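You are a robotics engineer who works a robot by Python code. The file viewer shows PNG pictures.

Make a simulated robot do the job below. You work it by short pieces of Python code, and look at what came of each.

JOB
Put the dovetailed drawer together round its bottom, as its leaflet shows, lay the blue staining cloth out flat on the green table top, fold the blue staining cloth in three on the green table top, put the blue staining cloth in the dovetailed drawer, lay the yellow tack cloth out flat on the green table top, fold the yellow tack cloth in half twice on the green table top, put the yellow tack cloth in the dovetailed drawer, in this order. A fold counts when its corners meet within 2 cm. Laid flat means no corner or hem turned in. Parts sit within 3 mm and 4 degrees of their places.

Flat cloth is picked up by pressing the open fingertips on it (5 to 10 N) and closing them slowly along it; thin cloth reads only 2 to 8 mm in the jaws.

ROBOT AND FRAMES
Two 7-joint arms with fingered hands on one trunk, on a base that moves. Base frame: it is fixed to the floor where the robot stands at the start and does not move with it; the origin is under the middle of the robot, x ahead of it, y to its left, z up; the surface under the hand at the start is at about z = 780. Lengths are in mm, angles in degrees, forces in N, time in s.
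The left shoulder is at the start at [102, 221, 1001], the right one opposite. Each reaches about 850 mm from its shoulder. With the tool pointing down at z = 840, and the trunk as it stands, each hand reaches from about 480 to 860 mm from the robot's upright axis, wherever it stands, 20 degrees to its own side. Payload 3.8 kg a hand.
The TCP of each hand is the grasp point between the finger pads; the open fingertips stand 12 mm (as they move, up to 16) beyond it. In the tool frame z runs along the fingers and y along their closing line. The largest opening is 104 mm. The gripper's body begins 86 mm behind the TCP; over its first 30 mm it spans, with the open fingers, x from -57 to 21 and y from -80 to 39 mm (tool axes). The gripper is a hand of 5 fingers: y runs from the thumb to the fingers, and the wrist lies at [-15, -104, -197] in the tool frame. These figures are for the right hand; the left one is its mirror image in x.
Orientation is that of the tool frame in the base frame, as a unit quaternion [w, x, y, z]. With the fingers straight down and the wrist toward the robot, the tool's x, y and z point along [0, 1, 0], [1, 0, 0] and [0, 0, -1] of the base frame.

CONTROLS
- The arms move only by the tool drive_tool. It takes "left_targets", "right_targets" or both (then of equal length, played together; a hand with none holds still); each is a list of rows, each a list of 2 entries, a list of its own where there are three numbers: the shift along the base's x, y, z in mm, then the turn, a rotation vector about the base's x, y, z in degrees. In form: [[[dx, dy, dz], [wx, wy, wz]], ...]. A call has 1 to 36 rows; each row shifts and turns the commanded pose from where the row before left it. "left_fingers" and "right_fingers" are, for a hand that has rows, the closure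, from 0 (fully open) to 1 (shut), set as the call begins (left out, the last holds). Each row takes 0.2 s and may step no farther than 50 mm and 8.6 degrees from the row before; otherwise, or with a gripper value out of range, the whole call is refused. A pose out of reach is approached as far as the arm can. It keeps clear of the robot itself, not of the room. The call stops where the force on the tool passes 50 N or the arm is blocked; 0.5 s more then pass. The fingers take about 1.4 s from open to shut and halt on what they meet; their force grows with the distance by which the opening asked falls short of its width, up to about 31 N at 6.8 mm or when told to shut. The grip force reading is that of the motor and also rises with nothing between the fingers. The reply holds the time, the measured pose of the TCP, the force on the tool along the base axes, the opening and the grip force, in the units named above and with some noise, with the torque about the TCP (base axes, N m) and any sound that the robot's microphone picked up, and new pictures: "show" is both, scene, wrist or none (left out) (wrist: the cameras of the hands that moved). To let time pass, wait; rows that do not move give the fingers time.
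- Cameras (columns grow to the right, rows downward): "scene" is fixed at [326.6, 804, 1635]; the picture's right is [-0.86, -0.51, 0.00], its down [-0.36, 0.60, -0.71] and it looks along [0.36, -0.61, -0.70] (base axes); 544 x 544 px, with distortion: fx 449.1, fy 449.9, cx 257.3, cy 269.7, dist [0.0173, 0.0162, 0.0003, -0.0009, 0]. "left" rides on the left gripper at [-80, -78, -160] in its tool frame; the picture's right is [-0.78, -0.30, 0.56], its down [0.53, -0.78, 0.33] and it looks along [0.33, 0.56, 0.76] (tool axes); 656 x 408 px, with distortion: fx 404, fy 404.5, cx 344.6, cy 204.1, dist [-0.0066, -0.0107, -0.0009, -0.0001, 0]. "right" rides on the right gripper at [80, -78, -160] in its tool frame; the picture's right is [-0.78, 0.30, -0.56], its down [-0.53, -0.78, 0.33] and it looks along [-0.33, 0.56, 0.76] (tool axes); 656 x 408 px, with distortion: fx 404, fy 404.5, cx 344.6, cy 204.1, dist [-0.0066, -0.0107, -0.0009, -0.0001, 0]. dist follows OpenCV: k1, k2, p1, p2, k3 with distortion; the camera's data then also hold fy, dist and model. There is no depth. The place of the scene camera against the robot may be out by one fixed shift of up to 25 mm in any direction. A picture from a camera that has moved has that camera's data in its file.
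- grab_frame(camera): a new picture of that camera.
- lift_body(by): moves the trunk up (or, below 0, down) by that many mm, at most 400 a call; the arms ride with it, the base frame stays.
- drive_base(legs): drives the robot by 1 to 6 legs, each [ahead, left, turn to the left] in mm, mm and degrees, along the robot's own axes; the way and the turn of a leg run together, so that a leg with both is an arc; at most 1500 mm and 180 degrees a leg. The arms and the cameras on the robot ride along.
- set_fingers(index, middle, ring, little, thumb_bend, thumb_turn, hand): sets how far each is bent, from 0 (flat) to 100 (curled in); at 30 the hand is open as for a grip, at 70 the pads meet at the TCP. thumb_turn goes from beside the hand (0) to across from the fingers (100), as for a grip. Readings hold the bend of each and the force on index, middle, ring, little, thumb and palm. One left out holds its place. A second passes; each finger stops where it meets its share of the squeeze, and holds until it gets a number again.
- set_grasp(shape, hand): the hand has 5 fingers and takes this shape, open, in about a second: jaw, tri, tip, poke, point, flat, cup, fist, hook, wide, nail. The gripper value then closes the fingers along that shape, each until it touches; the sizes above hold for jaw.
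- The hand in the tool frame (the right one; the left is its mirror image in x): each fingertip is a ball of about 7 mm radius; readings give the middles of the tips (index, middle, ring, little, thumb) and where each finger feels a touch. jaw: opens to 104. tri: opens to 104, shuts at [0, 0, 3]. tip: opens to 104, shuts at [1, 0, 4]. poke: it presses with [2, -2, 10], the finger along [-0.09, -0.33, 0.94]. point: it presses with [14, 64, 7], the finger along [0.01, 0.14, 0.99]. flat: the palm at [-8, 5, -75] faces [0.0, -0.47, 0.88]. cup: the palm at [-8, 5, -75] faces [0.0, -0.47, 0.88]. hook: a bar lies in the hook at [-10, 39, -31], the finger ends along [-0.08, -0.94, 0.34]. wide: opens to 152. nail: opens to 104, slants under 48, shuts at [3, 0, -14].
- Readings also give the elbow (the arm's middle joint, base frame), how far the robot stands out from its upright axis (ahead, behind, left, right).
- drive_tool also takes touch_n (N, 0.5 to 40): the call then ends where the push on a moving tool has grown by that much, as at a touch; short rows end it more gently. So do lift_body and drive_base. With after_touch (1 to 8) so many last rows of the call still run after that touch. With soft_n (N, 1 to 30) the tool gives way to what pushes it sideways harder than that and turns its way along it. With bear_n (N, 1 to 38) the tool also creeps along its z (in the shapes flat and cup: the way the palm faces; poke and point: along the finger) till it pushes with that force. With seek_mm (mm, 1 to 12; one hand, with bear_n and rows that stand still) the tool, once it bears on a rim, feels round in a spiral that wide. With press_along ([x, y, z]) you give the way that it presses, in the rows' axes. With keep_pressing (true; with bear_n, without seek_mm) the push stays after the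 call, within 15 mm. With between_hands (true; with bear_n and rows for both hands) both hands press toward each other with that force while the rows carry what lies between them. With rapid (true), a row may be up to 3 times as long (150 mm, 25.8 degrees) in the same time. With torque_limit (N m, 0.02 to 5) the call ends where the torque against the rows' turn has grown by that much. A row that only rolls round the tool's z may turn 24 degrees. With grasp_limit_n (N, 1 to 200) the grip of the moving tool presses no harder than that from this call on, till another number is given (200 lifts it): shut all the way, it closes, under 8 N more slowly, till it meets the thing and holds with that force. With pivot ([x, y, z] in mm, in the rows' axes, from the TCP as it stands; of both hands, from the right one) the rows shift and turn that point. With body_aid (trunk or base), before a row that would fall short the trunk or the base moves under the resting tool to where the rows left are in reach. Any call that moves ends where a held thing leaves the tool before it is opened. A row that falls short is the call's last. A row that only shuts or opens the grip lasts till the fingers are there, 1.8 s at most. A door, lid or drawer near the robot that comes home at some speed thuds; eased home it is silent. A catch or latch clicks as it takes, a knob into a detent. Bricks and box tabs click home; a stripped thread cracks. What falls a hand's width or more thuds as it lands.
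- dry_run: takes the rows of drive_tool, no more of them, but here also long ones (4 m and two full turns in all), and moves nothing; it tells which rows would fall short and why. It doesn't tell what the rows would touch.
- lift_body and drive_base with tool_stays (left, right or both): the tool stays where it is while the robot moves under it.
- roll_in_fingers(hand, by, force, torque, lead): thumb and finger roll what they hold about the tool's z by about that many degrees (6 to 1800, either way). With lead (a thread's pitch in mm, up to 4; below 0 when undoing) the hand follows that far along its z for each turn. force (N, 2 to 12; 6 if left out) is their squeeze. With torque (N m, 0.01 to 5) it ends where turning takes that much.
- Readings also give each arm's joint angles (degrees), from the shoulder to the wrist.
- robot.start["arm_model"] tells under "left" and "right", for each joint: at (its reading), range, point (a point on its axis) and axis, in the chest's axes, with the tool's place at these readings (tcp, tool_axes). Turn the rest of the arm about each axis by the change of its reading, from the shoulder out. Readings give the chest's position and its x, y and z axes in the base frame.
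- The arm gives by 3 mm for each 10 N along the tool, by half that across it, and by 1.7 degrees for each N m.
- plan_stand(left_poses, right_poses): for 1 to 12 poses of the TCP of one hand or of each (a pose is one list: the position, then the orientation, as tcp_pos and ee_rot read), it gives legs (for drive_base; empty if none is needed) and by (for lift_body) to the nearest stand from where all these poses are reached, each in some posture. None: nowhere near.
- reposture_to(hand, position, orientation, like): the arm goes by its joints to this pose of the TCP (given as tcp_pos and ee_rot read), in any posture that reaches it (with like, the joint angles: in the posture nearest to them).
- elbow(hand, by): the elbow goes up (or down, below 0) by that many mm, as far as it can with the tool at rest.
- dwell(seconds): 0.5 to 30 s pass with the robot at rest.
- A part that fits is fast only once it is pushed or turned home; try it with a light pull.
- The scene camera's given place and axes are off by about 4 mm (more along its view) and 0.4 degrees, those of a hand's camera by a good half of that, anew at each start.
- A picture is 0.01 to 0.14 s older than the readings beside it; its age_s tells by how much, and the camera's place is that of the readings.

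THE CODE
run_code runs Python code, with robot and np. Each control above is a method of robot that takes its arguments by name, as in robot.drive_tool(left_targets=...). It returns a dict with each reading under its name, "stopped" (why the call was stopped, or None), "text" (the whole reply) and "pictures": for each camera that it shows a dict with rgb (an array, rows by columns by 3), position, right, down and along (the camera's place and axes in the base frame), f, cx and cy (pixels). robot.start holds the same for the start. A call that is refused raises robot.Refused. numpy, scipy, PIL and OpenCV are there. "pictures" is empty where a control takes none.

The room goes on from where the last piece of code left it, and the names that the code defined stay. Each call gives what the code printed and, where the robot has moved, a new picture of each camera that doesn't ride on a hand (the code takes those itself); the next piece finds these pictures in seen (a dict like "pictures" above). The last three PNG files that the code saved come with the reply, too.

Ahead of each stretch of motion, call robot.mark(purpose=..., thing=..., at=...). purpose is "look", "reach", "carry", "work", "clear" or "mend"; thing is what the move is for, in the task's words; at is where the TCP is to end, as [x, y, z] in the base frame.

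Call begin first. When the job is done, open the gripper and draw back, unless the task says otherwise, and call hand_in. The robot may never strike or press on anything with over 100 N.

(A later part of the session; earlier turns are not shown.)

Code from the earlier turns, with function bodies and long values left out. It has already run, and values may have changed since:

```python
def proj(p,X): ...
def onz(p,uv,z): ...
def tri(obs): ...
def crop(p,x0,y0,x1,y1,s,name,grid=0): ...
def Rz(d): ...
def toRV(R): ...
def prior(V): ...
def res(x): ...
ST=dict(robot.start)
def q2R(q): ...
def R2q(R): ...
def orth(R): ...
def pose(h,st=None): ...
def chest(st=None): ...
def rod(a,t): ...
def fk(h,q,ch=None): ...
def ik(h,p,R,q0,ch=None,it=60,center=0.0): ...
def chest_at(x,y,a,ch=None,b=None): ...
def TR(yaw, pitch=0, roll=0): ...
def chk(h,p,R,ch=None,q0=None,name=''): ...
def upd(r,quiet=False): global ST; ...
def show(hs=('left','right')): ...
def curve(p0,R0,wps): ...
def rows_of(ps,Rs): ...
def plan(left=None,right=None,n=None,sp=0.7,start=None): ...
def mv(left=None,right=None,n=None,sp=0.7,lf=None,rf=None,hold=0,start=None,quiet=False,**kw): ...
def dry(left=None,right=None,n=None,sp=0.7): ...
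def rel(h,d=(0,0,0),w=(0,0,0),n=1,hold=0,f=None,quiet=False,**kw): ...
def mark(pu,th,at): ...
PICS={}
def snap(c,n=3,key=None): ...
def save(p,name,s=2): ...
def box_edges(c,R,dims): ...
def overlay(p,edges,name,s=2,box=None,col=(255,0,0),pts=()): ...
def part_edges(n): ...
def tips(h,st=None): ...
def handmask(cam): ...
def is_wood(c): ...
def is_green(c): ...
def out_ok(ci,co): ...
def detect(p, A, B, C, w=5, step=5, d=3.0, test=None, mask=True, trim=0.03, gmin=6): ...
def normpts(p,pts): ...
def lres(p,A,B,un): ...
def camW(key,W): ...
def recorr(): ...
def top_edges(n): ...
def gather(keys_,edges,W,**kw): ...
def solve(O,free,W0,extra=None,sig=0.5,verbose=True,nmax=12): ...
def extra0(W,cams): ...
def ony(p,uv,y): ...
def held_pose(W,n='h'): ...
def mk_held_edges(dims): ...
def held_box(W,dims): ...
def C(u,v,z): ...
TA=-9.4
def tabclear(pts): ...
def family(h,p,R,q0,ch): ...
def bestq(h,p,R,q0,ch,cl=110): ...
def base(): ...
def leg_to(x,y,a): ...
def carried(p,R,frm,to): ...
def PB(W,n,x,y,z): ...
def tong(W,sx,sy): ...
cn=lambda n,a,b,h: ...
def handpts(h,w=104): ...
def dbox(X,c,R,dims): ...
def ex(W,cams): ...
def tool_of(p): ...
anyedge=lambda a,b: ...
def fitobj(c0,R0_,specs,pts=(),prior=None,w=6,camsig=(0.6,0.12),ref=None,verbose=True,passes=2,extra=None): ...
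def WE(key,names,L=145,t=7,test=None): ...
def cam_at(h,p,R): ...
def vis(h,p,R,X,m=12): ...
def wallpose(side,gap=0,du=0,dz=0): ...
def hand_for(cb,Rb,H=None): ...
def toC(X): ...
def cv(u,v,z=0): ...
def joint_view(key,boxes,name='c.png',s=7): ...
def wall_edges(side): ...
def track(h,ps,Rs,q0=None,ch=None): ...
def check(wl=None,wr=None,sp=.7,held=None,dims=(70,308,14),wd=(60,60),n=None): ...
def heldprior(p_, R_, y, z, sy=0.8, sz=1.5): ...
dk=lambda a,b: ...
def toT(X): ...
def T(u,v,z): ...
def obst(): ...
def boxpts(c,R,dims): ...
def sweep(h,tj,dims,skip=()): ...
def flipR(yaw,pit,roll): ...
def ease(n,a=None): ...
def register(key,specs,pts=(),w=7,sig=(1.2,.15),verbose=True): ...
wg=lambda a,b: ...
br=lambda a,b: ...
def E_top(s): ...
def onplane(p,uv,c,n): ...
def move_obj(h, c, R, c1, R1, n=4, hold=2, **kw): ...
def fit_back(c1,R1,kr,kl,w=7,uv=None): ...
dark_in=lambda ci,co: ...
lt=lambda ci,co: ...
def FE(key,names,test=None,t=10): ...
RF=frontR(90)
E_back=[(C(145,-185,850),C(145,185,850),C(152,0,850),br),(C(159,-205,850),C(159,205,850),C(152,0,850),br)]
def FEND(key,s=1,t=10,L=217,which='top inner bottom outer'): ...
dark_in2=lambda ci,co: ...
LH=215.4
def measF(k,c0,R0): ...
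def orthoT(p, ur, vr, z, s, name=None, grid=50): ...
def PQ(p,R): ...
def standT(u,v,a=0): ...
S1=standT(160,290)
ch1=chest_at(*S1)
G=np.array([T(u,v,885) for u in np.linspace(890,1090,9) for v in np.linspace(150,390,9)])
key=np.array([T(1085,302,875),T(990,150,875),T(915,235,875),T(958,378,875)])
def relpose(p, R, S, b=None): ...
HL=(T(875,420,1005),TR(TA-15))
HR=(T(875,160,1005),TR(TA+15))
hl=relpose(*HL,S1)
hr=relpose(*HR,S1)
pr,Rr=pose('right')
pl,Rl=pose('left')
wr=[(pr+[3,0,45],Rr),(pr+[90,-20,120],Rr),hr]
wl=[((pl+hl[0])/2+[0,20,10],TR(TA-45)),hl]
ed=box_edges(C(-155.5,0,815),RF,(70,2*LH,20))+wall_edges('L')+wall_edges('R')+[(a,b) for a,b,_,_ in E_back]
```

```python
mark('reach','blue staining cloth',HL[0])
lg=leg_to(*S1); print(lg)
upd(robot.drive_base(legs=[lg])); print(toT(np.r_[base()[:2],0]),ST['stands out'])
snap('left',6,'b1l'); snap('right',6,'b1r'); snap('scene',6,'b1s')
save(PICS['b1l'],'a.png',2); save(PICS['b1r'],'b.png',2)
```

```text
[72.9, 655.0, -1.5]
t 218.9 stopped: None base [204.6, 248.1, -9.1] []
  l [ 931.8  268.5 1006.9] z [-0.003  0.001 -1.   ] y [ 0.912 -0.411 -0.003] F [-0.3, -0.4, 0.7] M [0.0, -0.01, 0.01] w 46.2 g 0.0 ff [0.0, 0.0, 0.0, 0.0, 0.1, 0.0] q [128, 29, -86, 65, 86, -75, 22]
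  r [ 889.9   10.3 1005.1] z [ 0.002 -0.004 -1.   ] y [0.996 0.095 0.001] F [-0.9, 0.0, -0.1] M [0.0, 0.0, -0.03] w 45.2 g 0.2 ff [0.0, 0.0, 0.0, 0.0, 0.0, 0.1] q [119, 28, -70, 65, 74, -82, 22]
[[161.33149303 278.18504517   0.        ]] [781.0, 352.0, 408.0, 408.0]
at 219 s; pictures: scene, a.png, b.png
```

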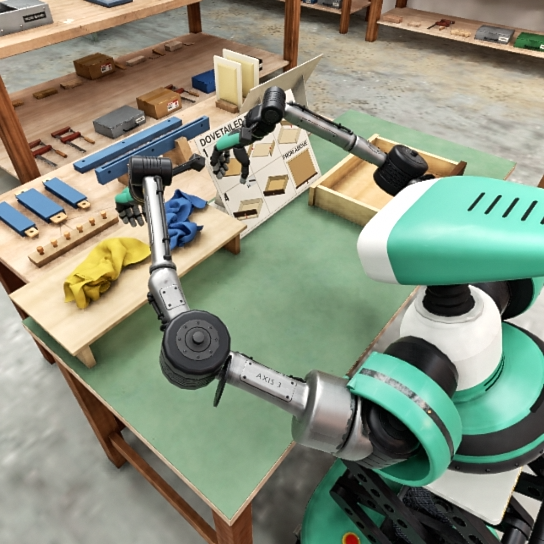

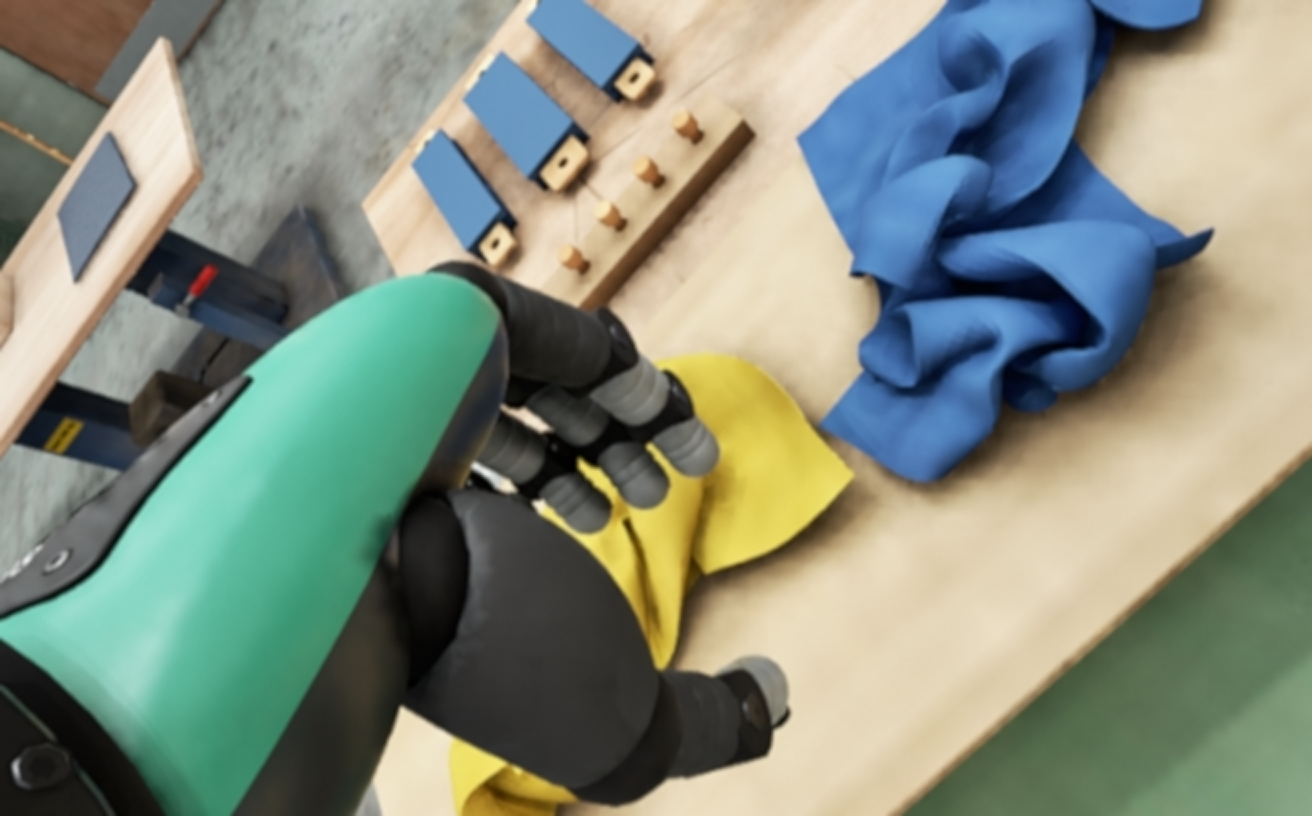

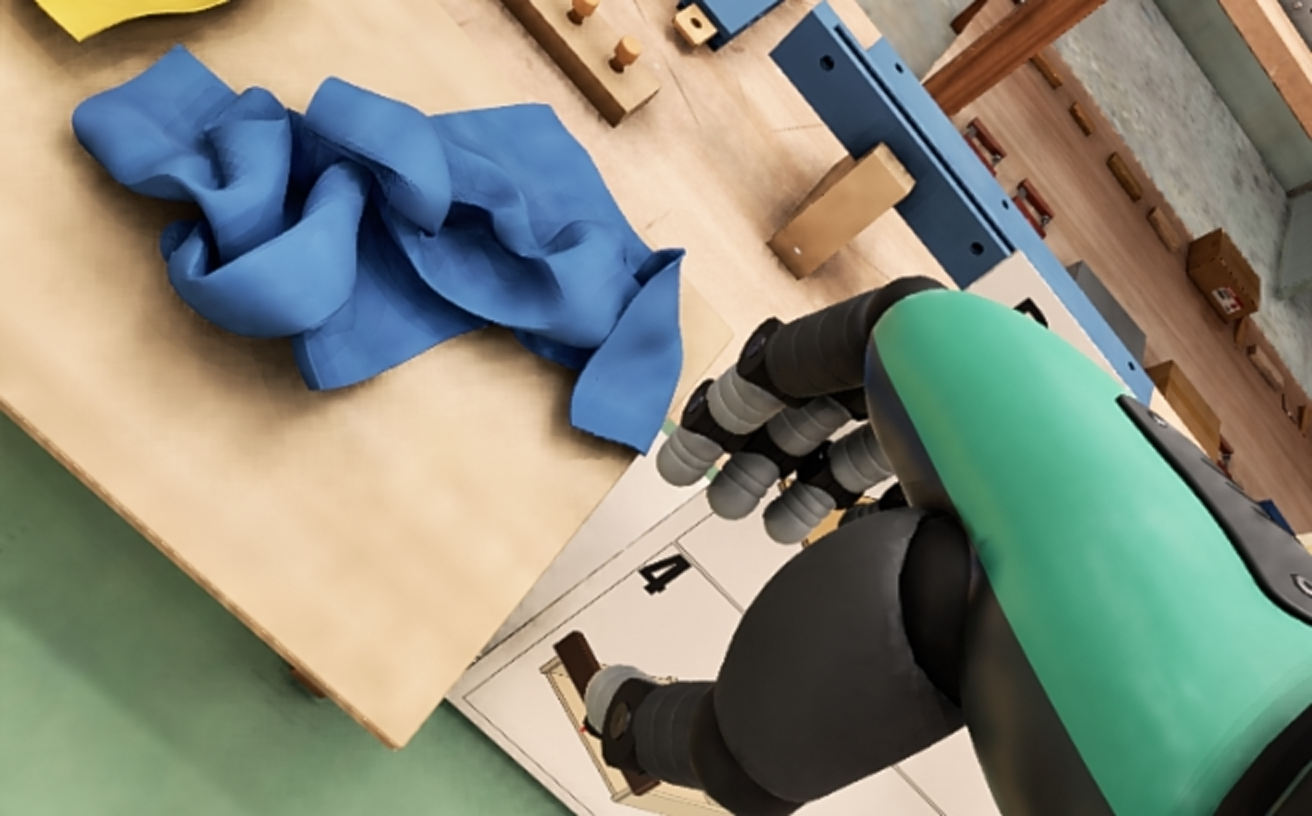

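```python
L_,R_p,S_=PICS['b1l'],PICS['b1r'],PICS['cl0']
def h2(x,y): return ((x+.5)/2-.5,(y+.5)/2-.5)
K={}
for n,l,r,s in [('A',(797,138),(548,104),(140.3,212.8)),('C',(1214,229),(320,390),(203,225.3)),('D',(820,426),(180,43),(150.3,244.8)),('B',None,(645,456),(206.8,201.3)),('Y1',(854,476),(79,42),(154.8,249.5)),('peak',None,(683,249),(177.5,188.3)),('e1',(850,274),(328,77),None)]:
    obs=([(L_,h2(*l))] if l else [])+[(R_p,h2(*r))]+([(S_,s)] if s else [])
    X,e=tri(obs); K[n]=X; print(n,toT(X).round(1),[x.tolist() for x in e])
orthoT(L_,(860,1120),(120,440),878,3,'a.png',20); orthoT(R_p,(860,1120),(120,440),878,3,'b.png',20)
crop(R_p,20,10,360,240,4,'c.png',20)
```

```text
A [[1093.6  297.5  866.4]] [[-1.8, 0.5], [0.8, 0.2], [0.6, 0.2]]
C [[890.4 252.  899.3]] [[-1.4, 1.1], [0.6, -0.5], [0.4, -0.1]]
D [[951.9 382.1 884.5]] [[2.4, -3.4], [-3.5, -1.4], [-0.7, 0.3]]
B [[982.8 147.8 873.8]] [[0.4, -1.1], [0.3, 0.2]]
Y1 [[921.9 388.8 891. ]] [[-0.9, 0.1], [0.5, -0.0], [0.3, 0.1]]
peak [[1037.   202.3  922.7]] [[0.3, -0.3], [0.1, 0.1]]
e1 [[972.  334.6 911.4]] [[0.8, 0.7], [0.8, -0.8]]
at 219 s; pictures: a.png, b.png, c.png
```

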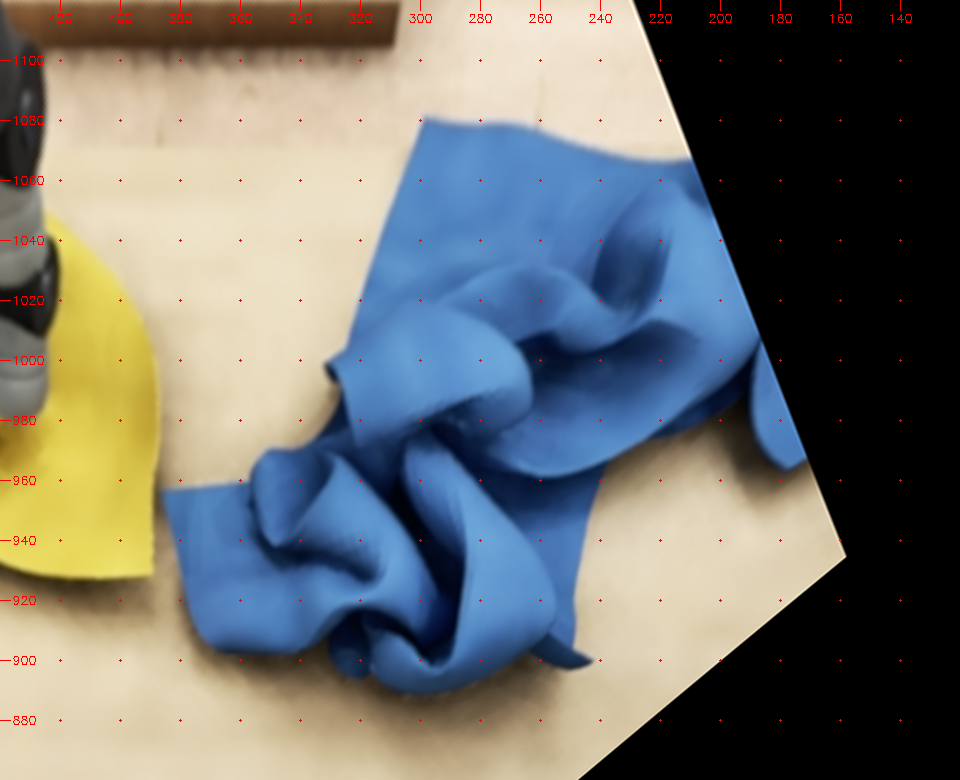

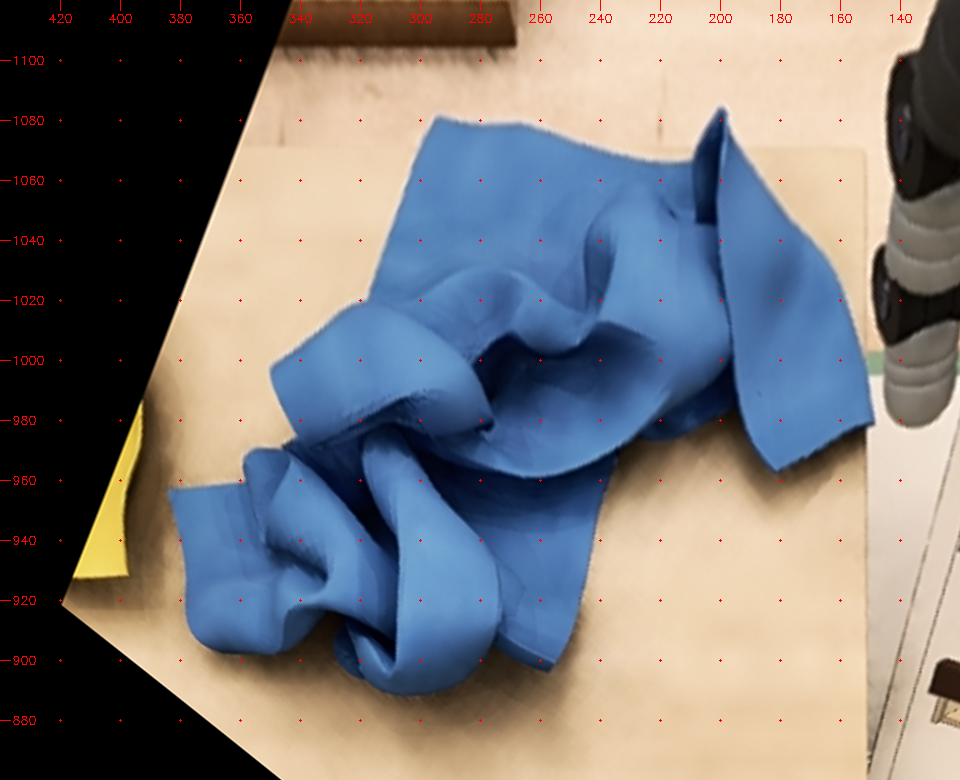

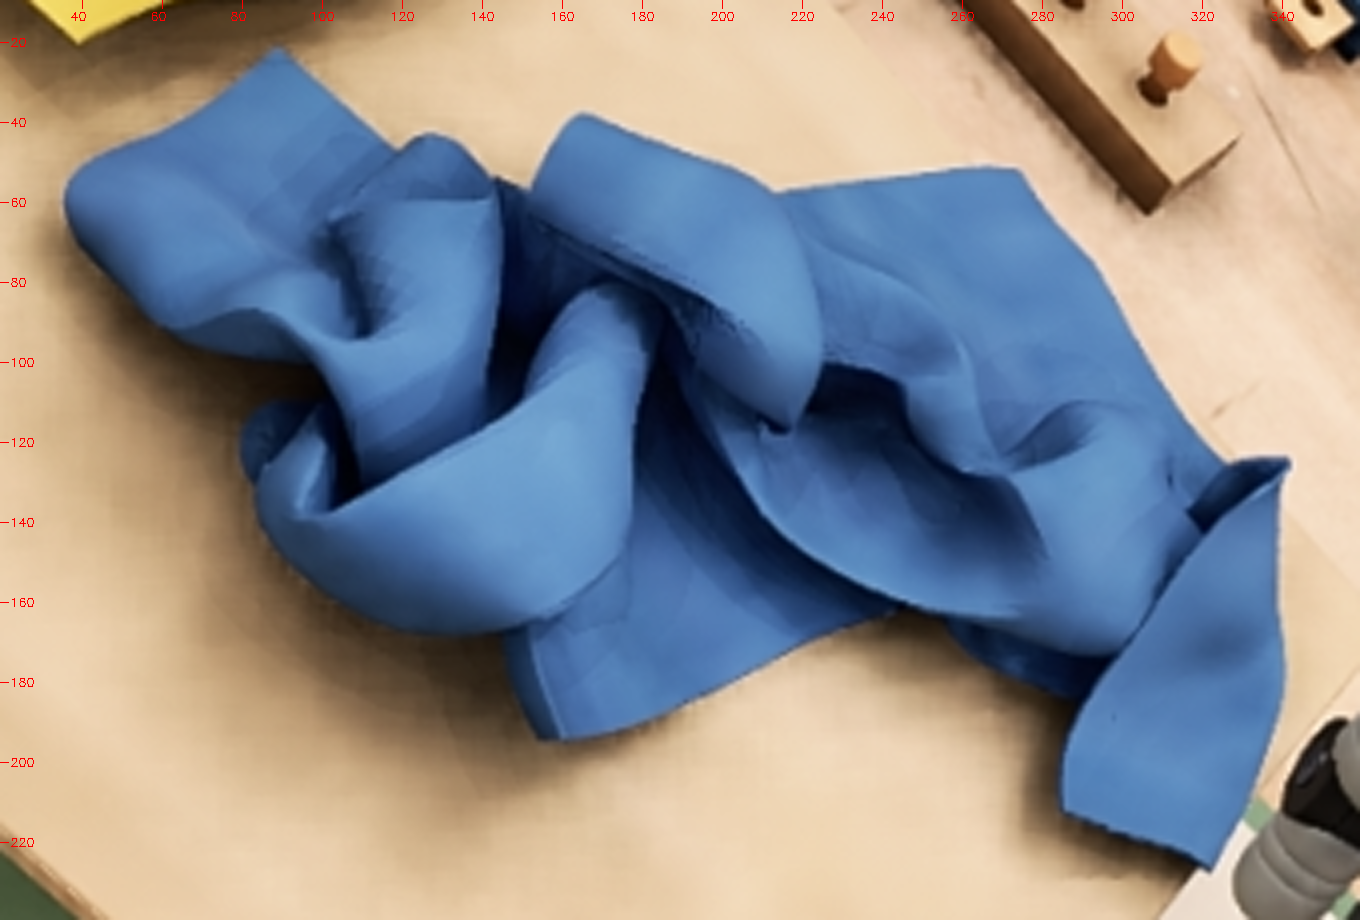

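```python
pC=T(899,232,922); RC=TR(TA+2)
wr=[(T(890,205,960),TR(TA+8)),(pC,RC)]
tj=check(wr=wr,wd=(46,40)); r=dry(right=wr)
mark('reach','blue staining cloth',T(899,256,885))
mv(right=wr,sp=.55,rf=0.62,hold=1)
snap('left',4,'b2l'); snap('right',4,'b2r')
pts=[K['C']]+list(tips('right'))
overlay(PICS['b2l'],[],'a.png',5,(460,0,656,200),pts=pts); overlay(PICS['b2r'],[],'b.png',3,(80,60,460,408),pts=pts)
print(toT(tips('right')).round(1))
```

```text
right rows 5 maxerr 0 min margin 33 elbow clear 236 end q [114.  17. -77.  61.  63. -77.  43.] [ 545.  -82. 1037.]
hand-hand [146, 132, 111, 100, 100, 106]
5 rows; every row is in reach
right fingertips at the last pose, as now bent (base frame): [[955.0, 84.0, 917.0], [953.0, 67.0, 917.0], [952.0, 50.0, 921.0], [952.0, 35.0, 933.0], [894.0, 86.0, 918.0]]
t 220.4 stopped: None base [204.5, 247.8, -9.1] []
  r [923.9  81.5 920.2] z [-0.004  0.002 -1.   ] y [ 0.992 -0.126 -0.004] F [0.7, 0.5, 0.7] M [-0.02, 0.01, 0.0] w 38.9 g 0.1 ff [0.0, 0.0, 0.0, 0.1, 0.1, 0.0] q [113, 16, -76, 61, 62, -78, 42]
[[925.1 238.3 915.9]
 [926.  221.7 915.8]
 [927.2 203.9 919.8]
 [929.2 189.2 931.3]
 [870.4 230.4 917.4]]
at 220 s; pictures: scene, a.png, b.png
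```

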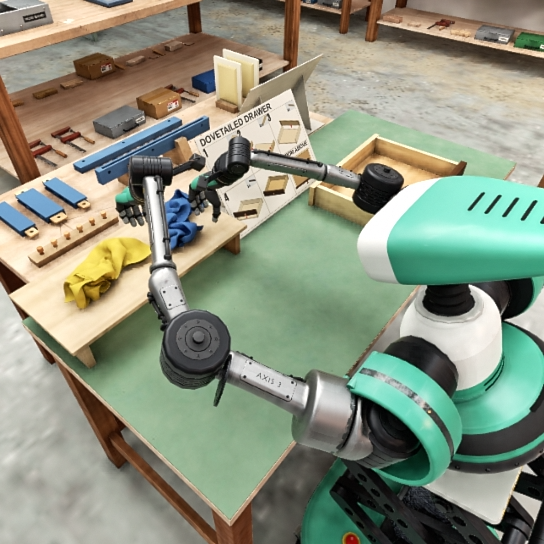

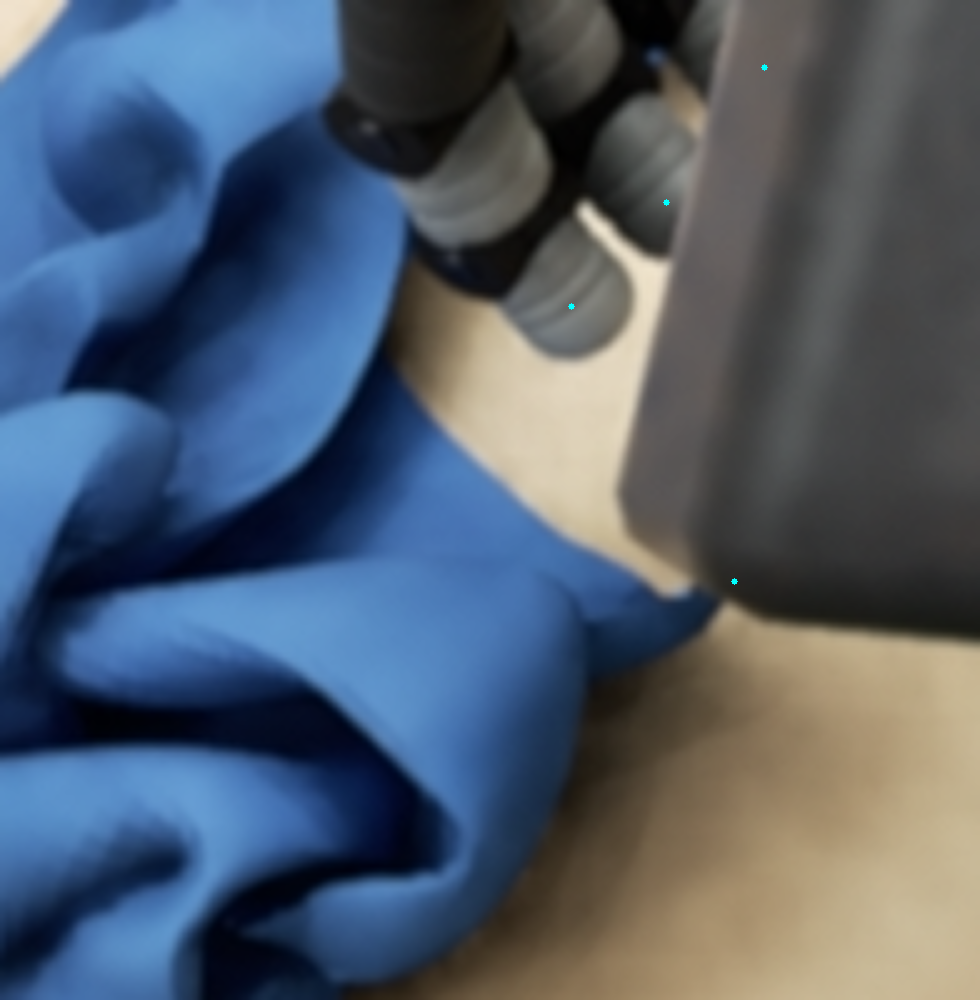

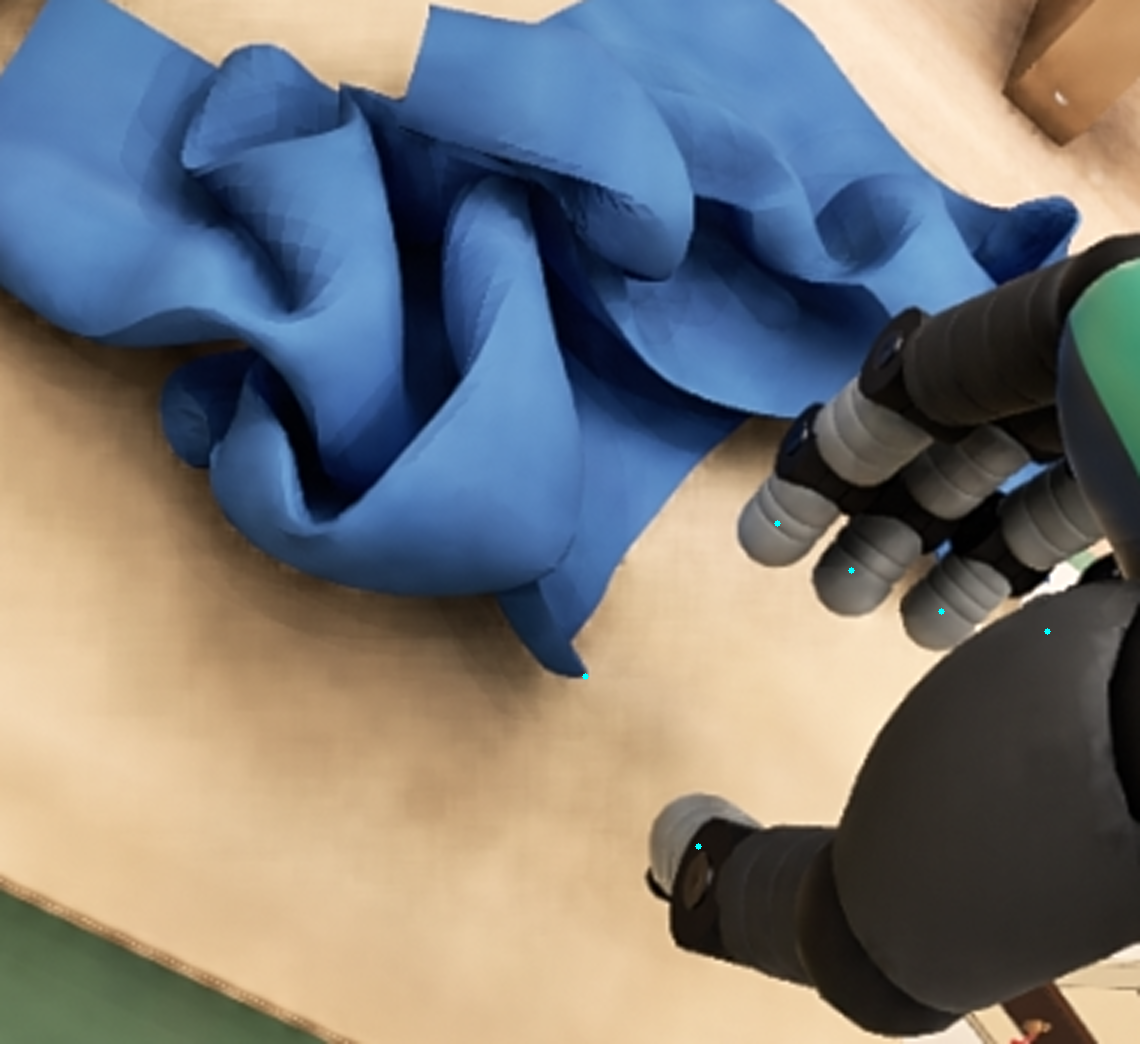

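```python
def cp(pts,x0,y0,s): return (np.array(pts,float)+.5)/s-.5+[x0,y0]
def dpoly(P,Q):
    a=Q[:-1]; b=Q[1:]; d=b-a; t=np.clip(((P[:,None]-a)*d).sum(2)/(d*d).sum(1),0,1); return np.linalg.norm(P[:,None]-(a+t[...,None]*d),axis=2).min(1)
def curve3(p1,uv1,p2,poly2,zr=(865,940)):
    out=[]
    for u in uv1:
        zs=np.arange(zr[0],zr[1],.5); X=np.array([np.ravel(onz(p1,u,z)) for z in zs]); d=dpoly(proj(p2,X),poly2); i=d.argmin(); out.append(np.r_[toT(X[i])[0],d[i]])
    return np.array(out).round(1)
e_b2=cp([(586,676),(572,645),(600,605),(620,567),(660,505),(700,462),(745,420)],80,60,3)
e_b1=cp([(540,740),(580,740),(660,715),(760,665),(890,610)],20,10,4)
print(curve3(PICS['b2r'],e_b2,PICS['b1r'],e_b1))
e_b2=cp([(586,676),(550,670),(525,635),(498,597)],80,60,3); e_b1=cp([(540,740),(515,690),(505,635)],20,10,4)
print(curve3(PICS['b2r'],e_b2,PICS['b1r'],e_b1))
X,e=tri([(PICS['b2r'],cp((340,83),80,60,3)),(PICS['b1r'],cp((497,177),20,10,4))]); print(toT(X),e)
X,e=tri([(PICS['b2r'],cp((325,522),80,60,3)),(PICS['b1r'],cp((320,515),20,10,4))]); print(toT(X),e)
```

```text
[[890.6 251.7 899.    0. ]
 [899.8 251.9 884.    0.1]
 [911.5 248.9 878.5   0. ]
 [922.9 247.1 873.    0.1]
 [941.7 244.2 869.    0.1]
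 [956.3 240.3 868.5   0.1]
 [970.5 236.  871.    0. ]]
[[881.6 259.1 922.5   0.1]
 [890.3 256.  893.5   0. ]
 [892.  263.3 896.5   0.1]
 [897.7 268.8 890.    0. ]]
[[962.08853626 339.33946585 892.63059368]] [array([-0.1,  0.3]), array([ 0.1, -0.2])]
[[886.88863921 299.62863318 905.75853067]] [array([-0.4,  0.5]), array([ 0.4, -0.2])]
at 220 s; pictures: none, as the robot has not moved
```

```python
wr=[(T(900,238,892),RC),(T(901,257,886.5),RC)]
mv(right=wr,n=6,hold=1)
print(toT(tips('right')).round(1))
snap('right',3,'b3r')
rel('right',(0,0,0),n=5,f=1.0)
print(toT(tips('right')).round(1), ST['right_touch'])
snap('left',3,'b4l'); snap('right',3,'b4r')
crop(PICS['b3r'],80,60,460,408,3,'a.png'); crop(PICS['b4r'],80,60,460,408,3,'b.png'); save(PICS['b4l'],'c.png',1.5)
```

```text
t 221.9 stopped: None base [204.5, 247.8, -9.1] []
  r [932.7 105.  888. ] z [-0.003 -0.003 -1.   ] y [ 0.991 -0.134 -0.003] F [0.0, 0.4, 0.5] M [0.02, -0.04, -0.03] w 38.9 g 0.1 ff [0.0, 0.1, 0.1, 0.0, 0.0, 0.0] q [112, 13, -79, 60, 60, -75, 46]
[[930.  262.7 883.7]
 [930.7 246.  883.7]
 [931.9 228.3 887.8]
 [933.6 213.6 899.4]
 [875.2 255.3 885.2]]
t 224.2 stopped: None base [204.5, 247.8, -9.1] []
  r [930.  105.6 887.9] z [-0.    -0.003 -1.   ] y [ 0.991 -0.134  0.   ] F [0.0, 0.1, -0.1] M [0.01, 0.02, -0.02] w 0.0 g 30.1 ff [0.0, 0.1, 0.2, 0.0, 0.0, 0.1] q [112, 13, -79, 60, 60, -75, 46]
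[[906.7 264.4 882.6]
 [899.4 243.5 885.7]
 [901.3 228.4 888.3]
 [903.8 212.5 900.4]
 [895.8 254.9 884.7]] [[6.8, 9.7, 4.1], [-9.8, 8.5, 4.1], [-28.1, 6.7, -0.1], None, [0.9, -11.4, 1.8]]
at 224 s; pictures: scene, a.png, b.png, c.png
```

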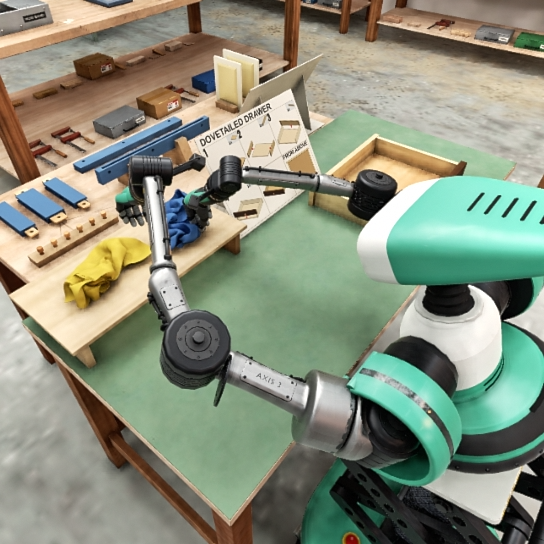

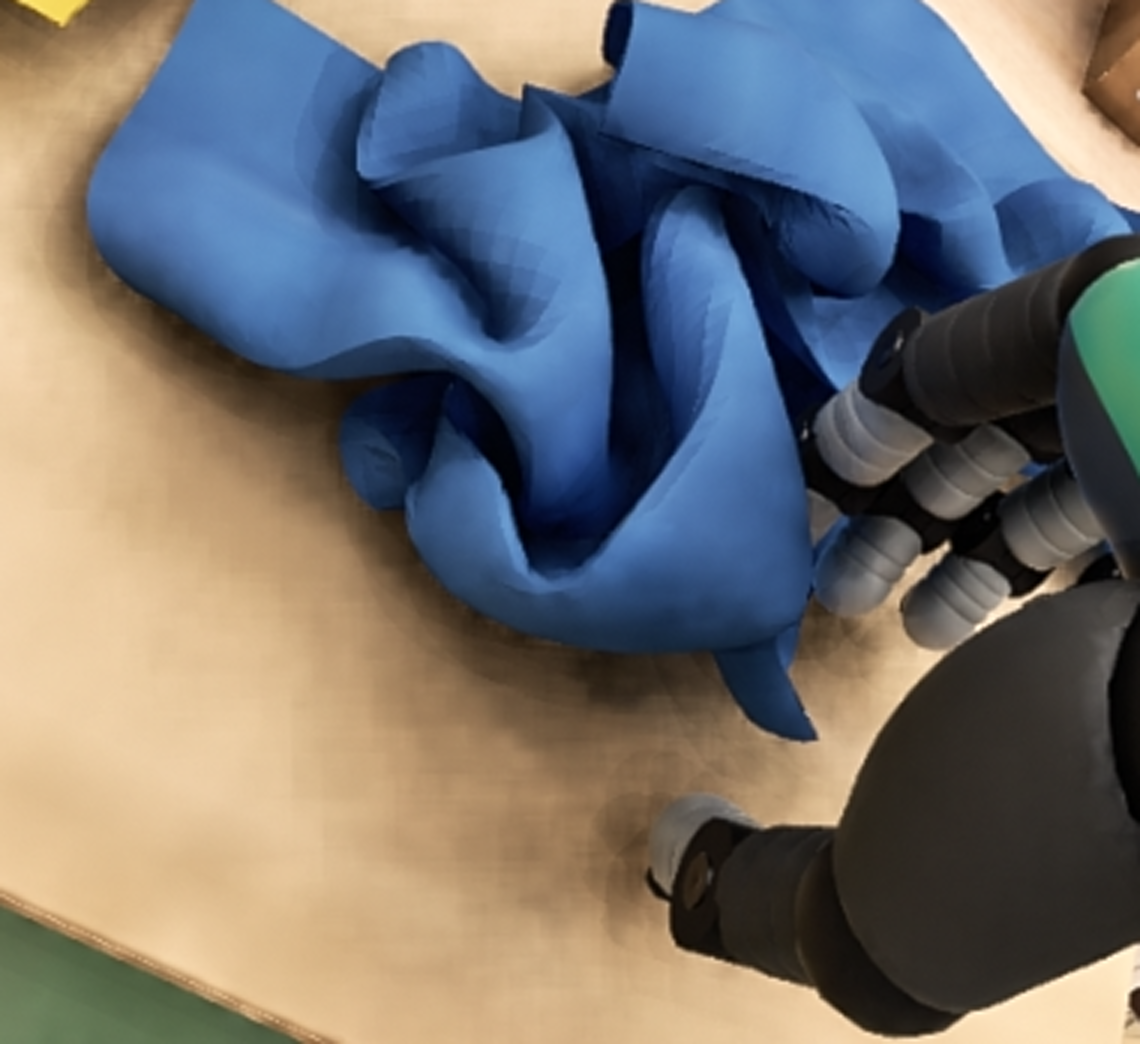

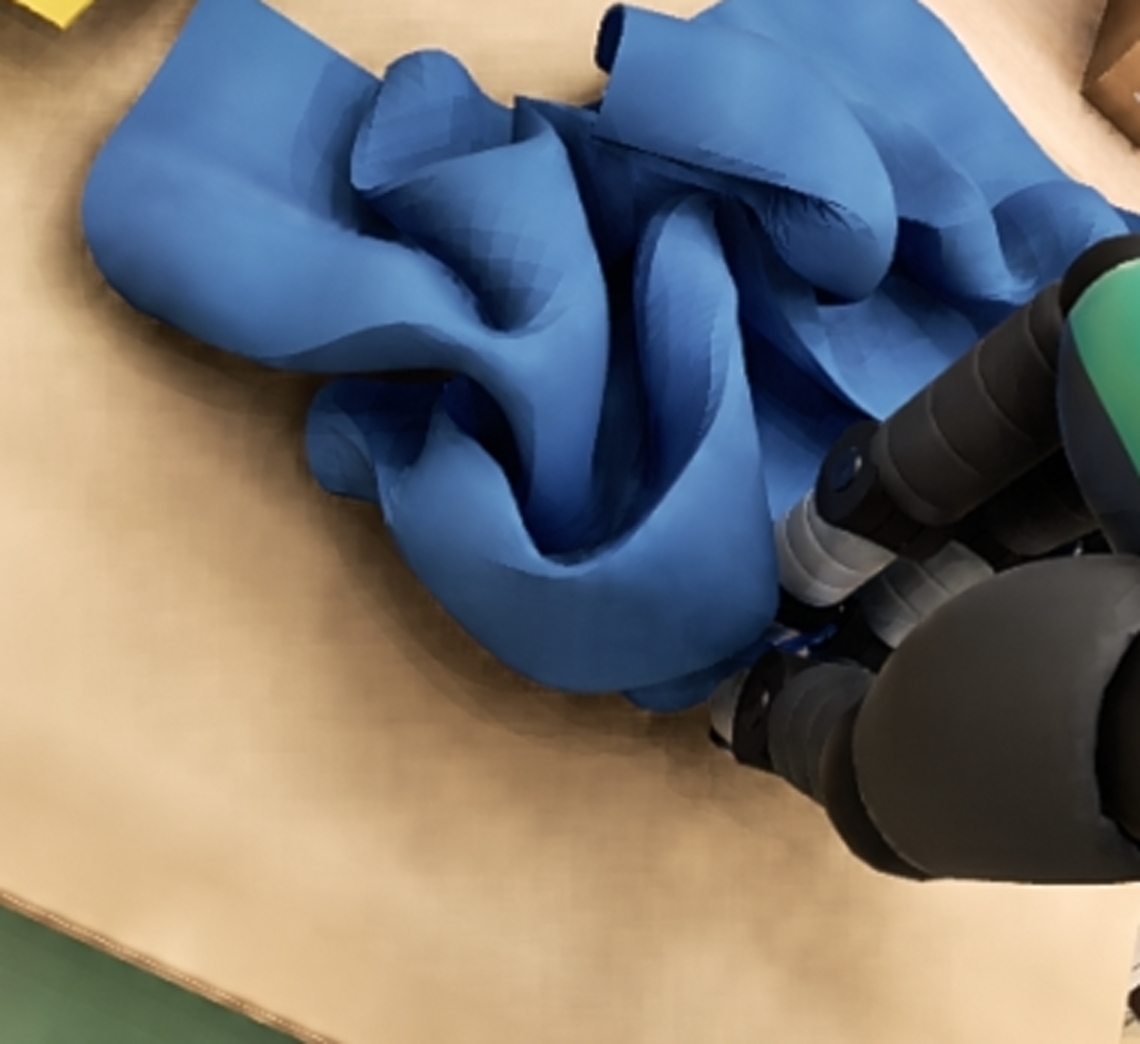

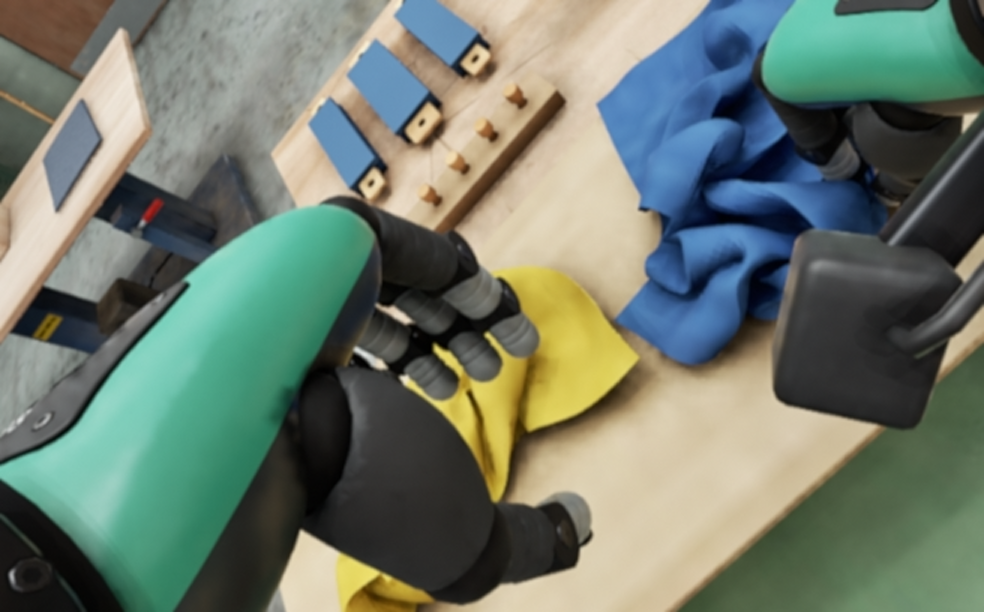

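```python
pR=T(872,205,910); mark('work','blue staining cloth',pR)
mv(right=[(pR,TR(TA+8))],n=7,hold=2)
snap('left',4,'b5l'); snap('right',4,'b5r')
save(PICS['b5l'],'a.png',2); save(PICS['b5r'],'b.png',2)
```

```text
t 226.3 stopped: None base [204.5, 247.8, -9.1] []
  r [894.6  60.6 909.9] z [-0.004  0.004 -1.   ] y [ 1.    -0.02  -0.004] F [0.1, -0.2, -0.4] M [-0.06, 0.01, 0.0] w 0.0 g 31.1 ff [0.0, 0.1, 0.1, 0.0, 0.1, 0.0] q [111, 26, -75, 74, 64, -77, 39]
at 226 s; pictures: scene, a.png, b.png
```

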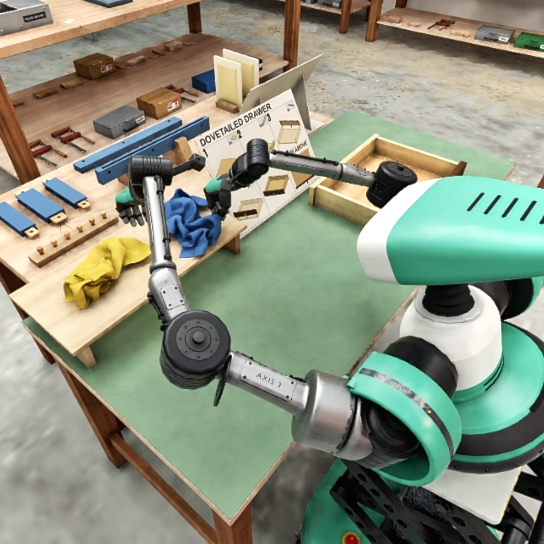

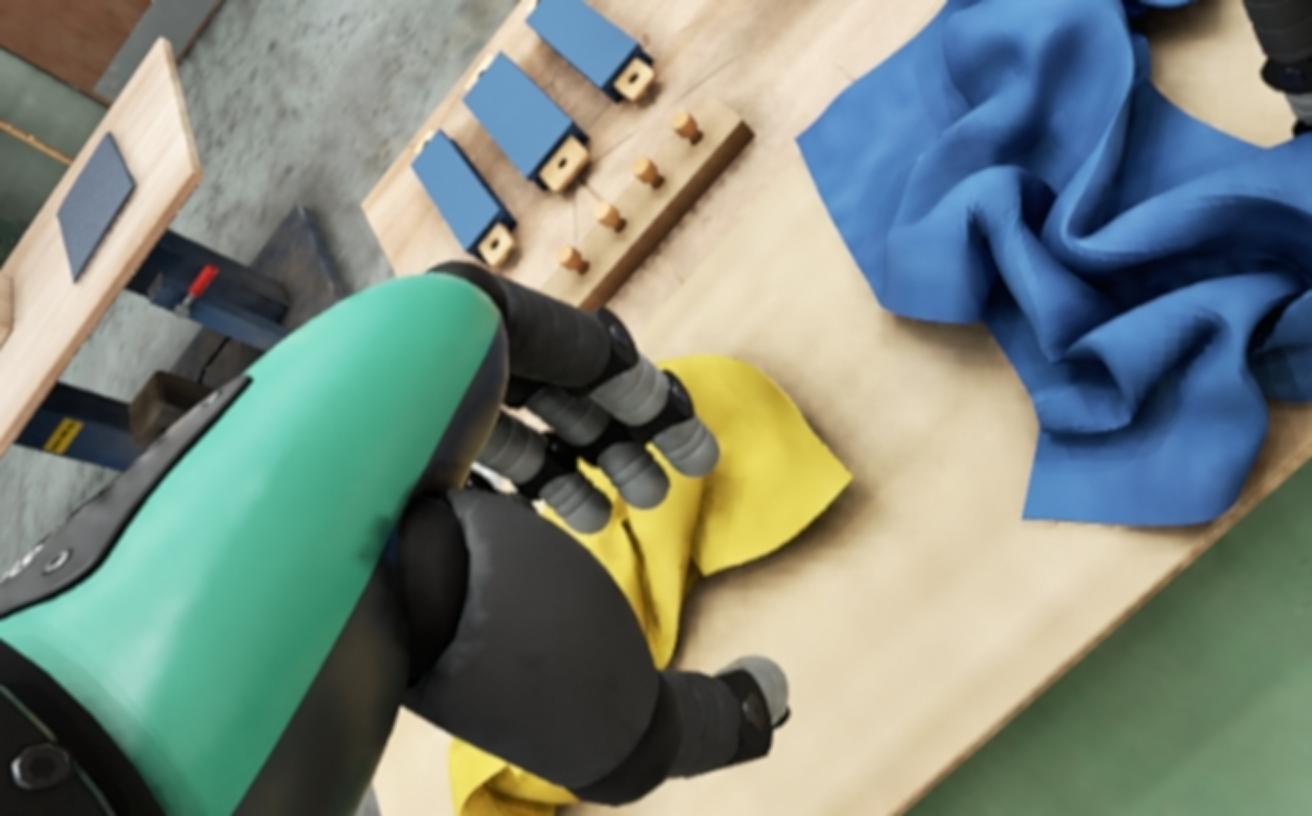

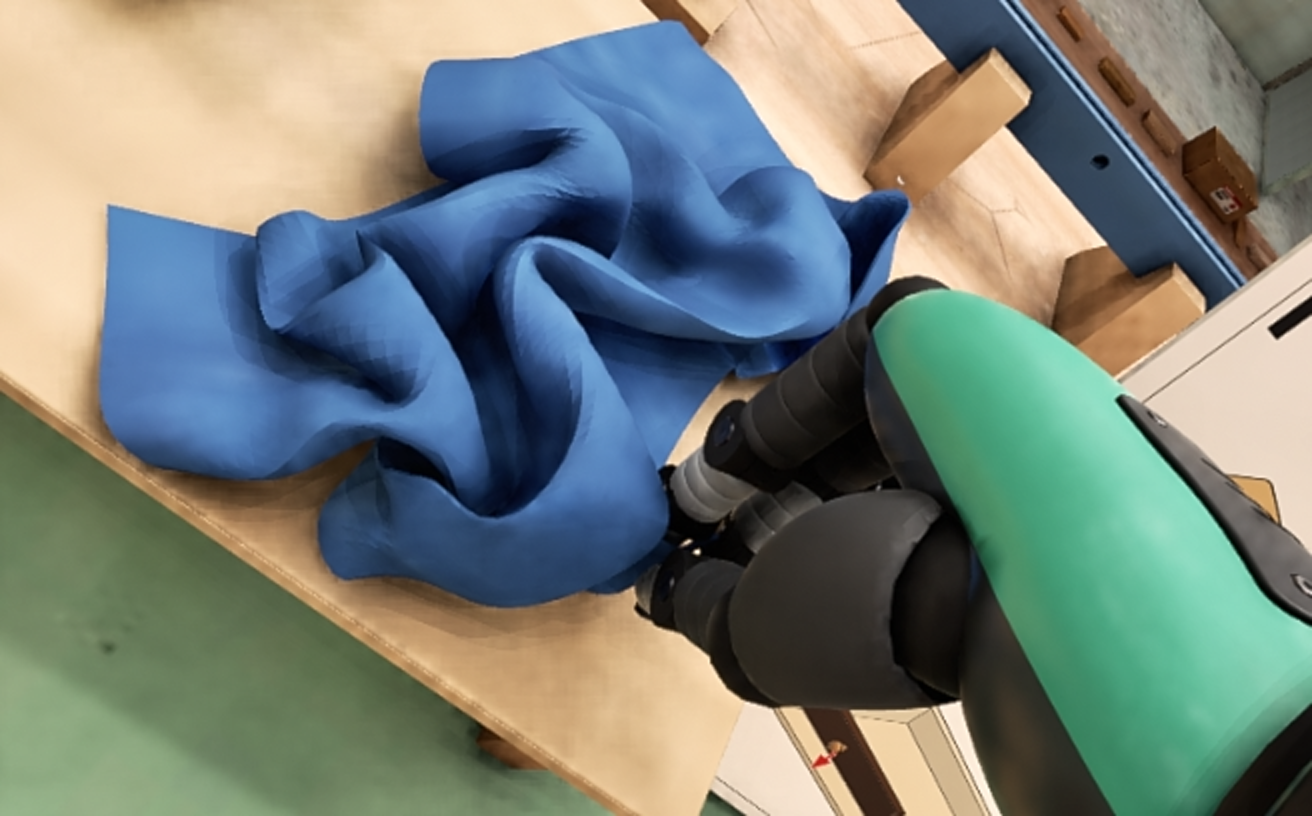

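```python
L_,R_p=PICS['b5l'],PICS['b5r']
X,e=tri([(L_,h2(1023,518)),(R_p,h2(108,205))]); print('D',toT(X),e); K['D']=X
eR=np.array([h2(*a) for a in [(108,205),(105,280),(101,350),(101,400),(110,430),(135,458),(180,472),(260,479)]])
eL=np.array([h2(*a) for a in [(1023,518),(1100,523),(1170,527),(1205,523),(1230,505),(1255,465),(1268,425)]])
print(curve3(R_p,eR,L_,eL))
eR=np.array([h2(*a) for a in [(108,205),(160,215),(210,225),(257,235)]])
eL=np.array([h2(*a) for a in [(1023,518),(1032,475),(1040,430)]])
print(curve3(R_p,eR,L_,eL))
orthoT(L_,(800,1100),(120,440),875,3,'a.png',20); orthoT(R_p,(800,1100),(120,440),875,3,'b.png',20)
```

```text
D [[873.99352565 356.54562196 870.91426329]] [array([0.9, 1.4]), array([ 2.4, -1.2])]
[[869.3 353.4 879.    0. ]
 [855.4 341.3 879.    0. ]
 [842.4 330.2 881.    0.1]
 [832.5 321.  888.    0.1]
 [833.2 319.8 870.    4.9]
 [832.7 313.1 865.    6.5]
 [835.7 304.6 865.    2.8]
 [841.  290.1 878.    0.1]]
[[873.2 357.1 870.    3.4]
 [880.7 349.9 867.    0.1]
 [886.7 341.2 867.5   0. ]
 [892.9 332.8 867.    0. ]]
at 226 s; pictures: a.png, b.png
```

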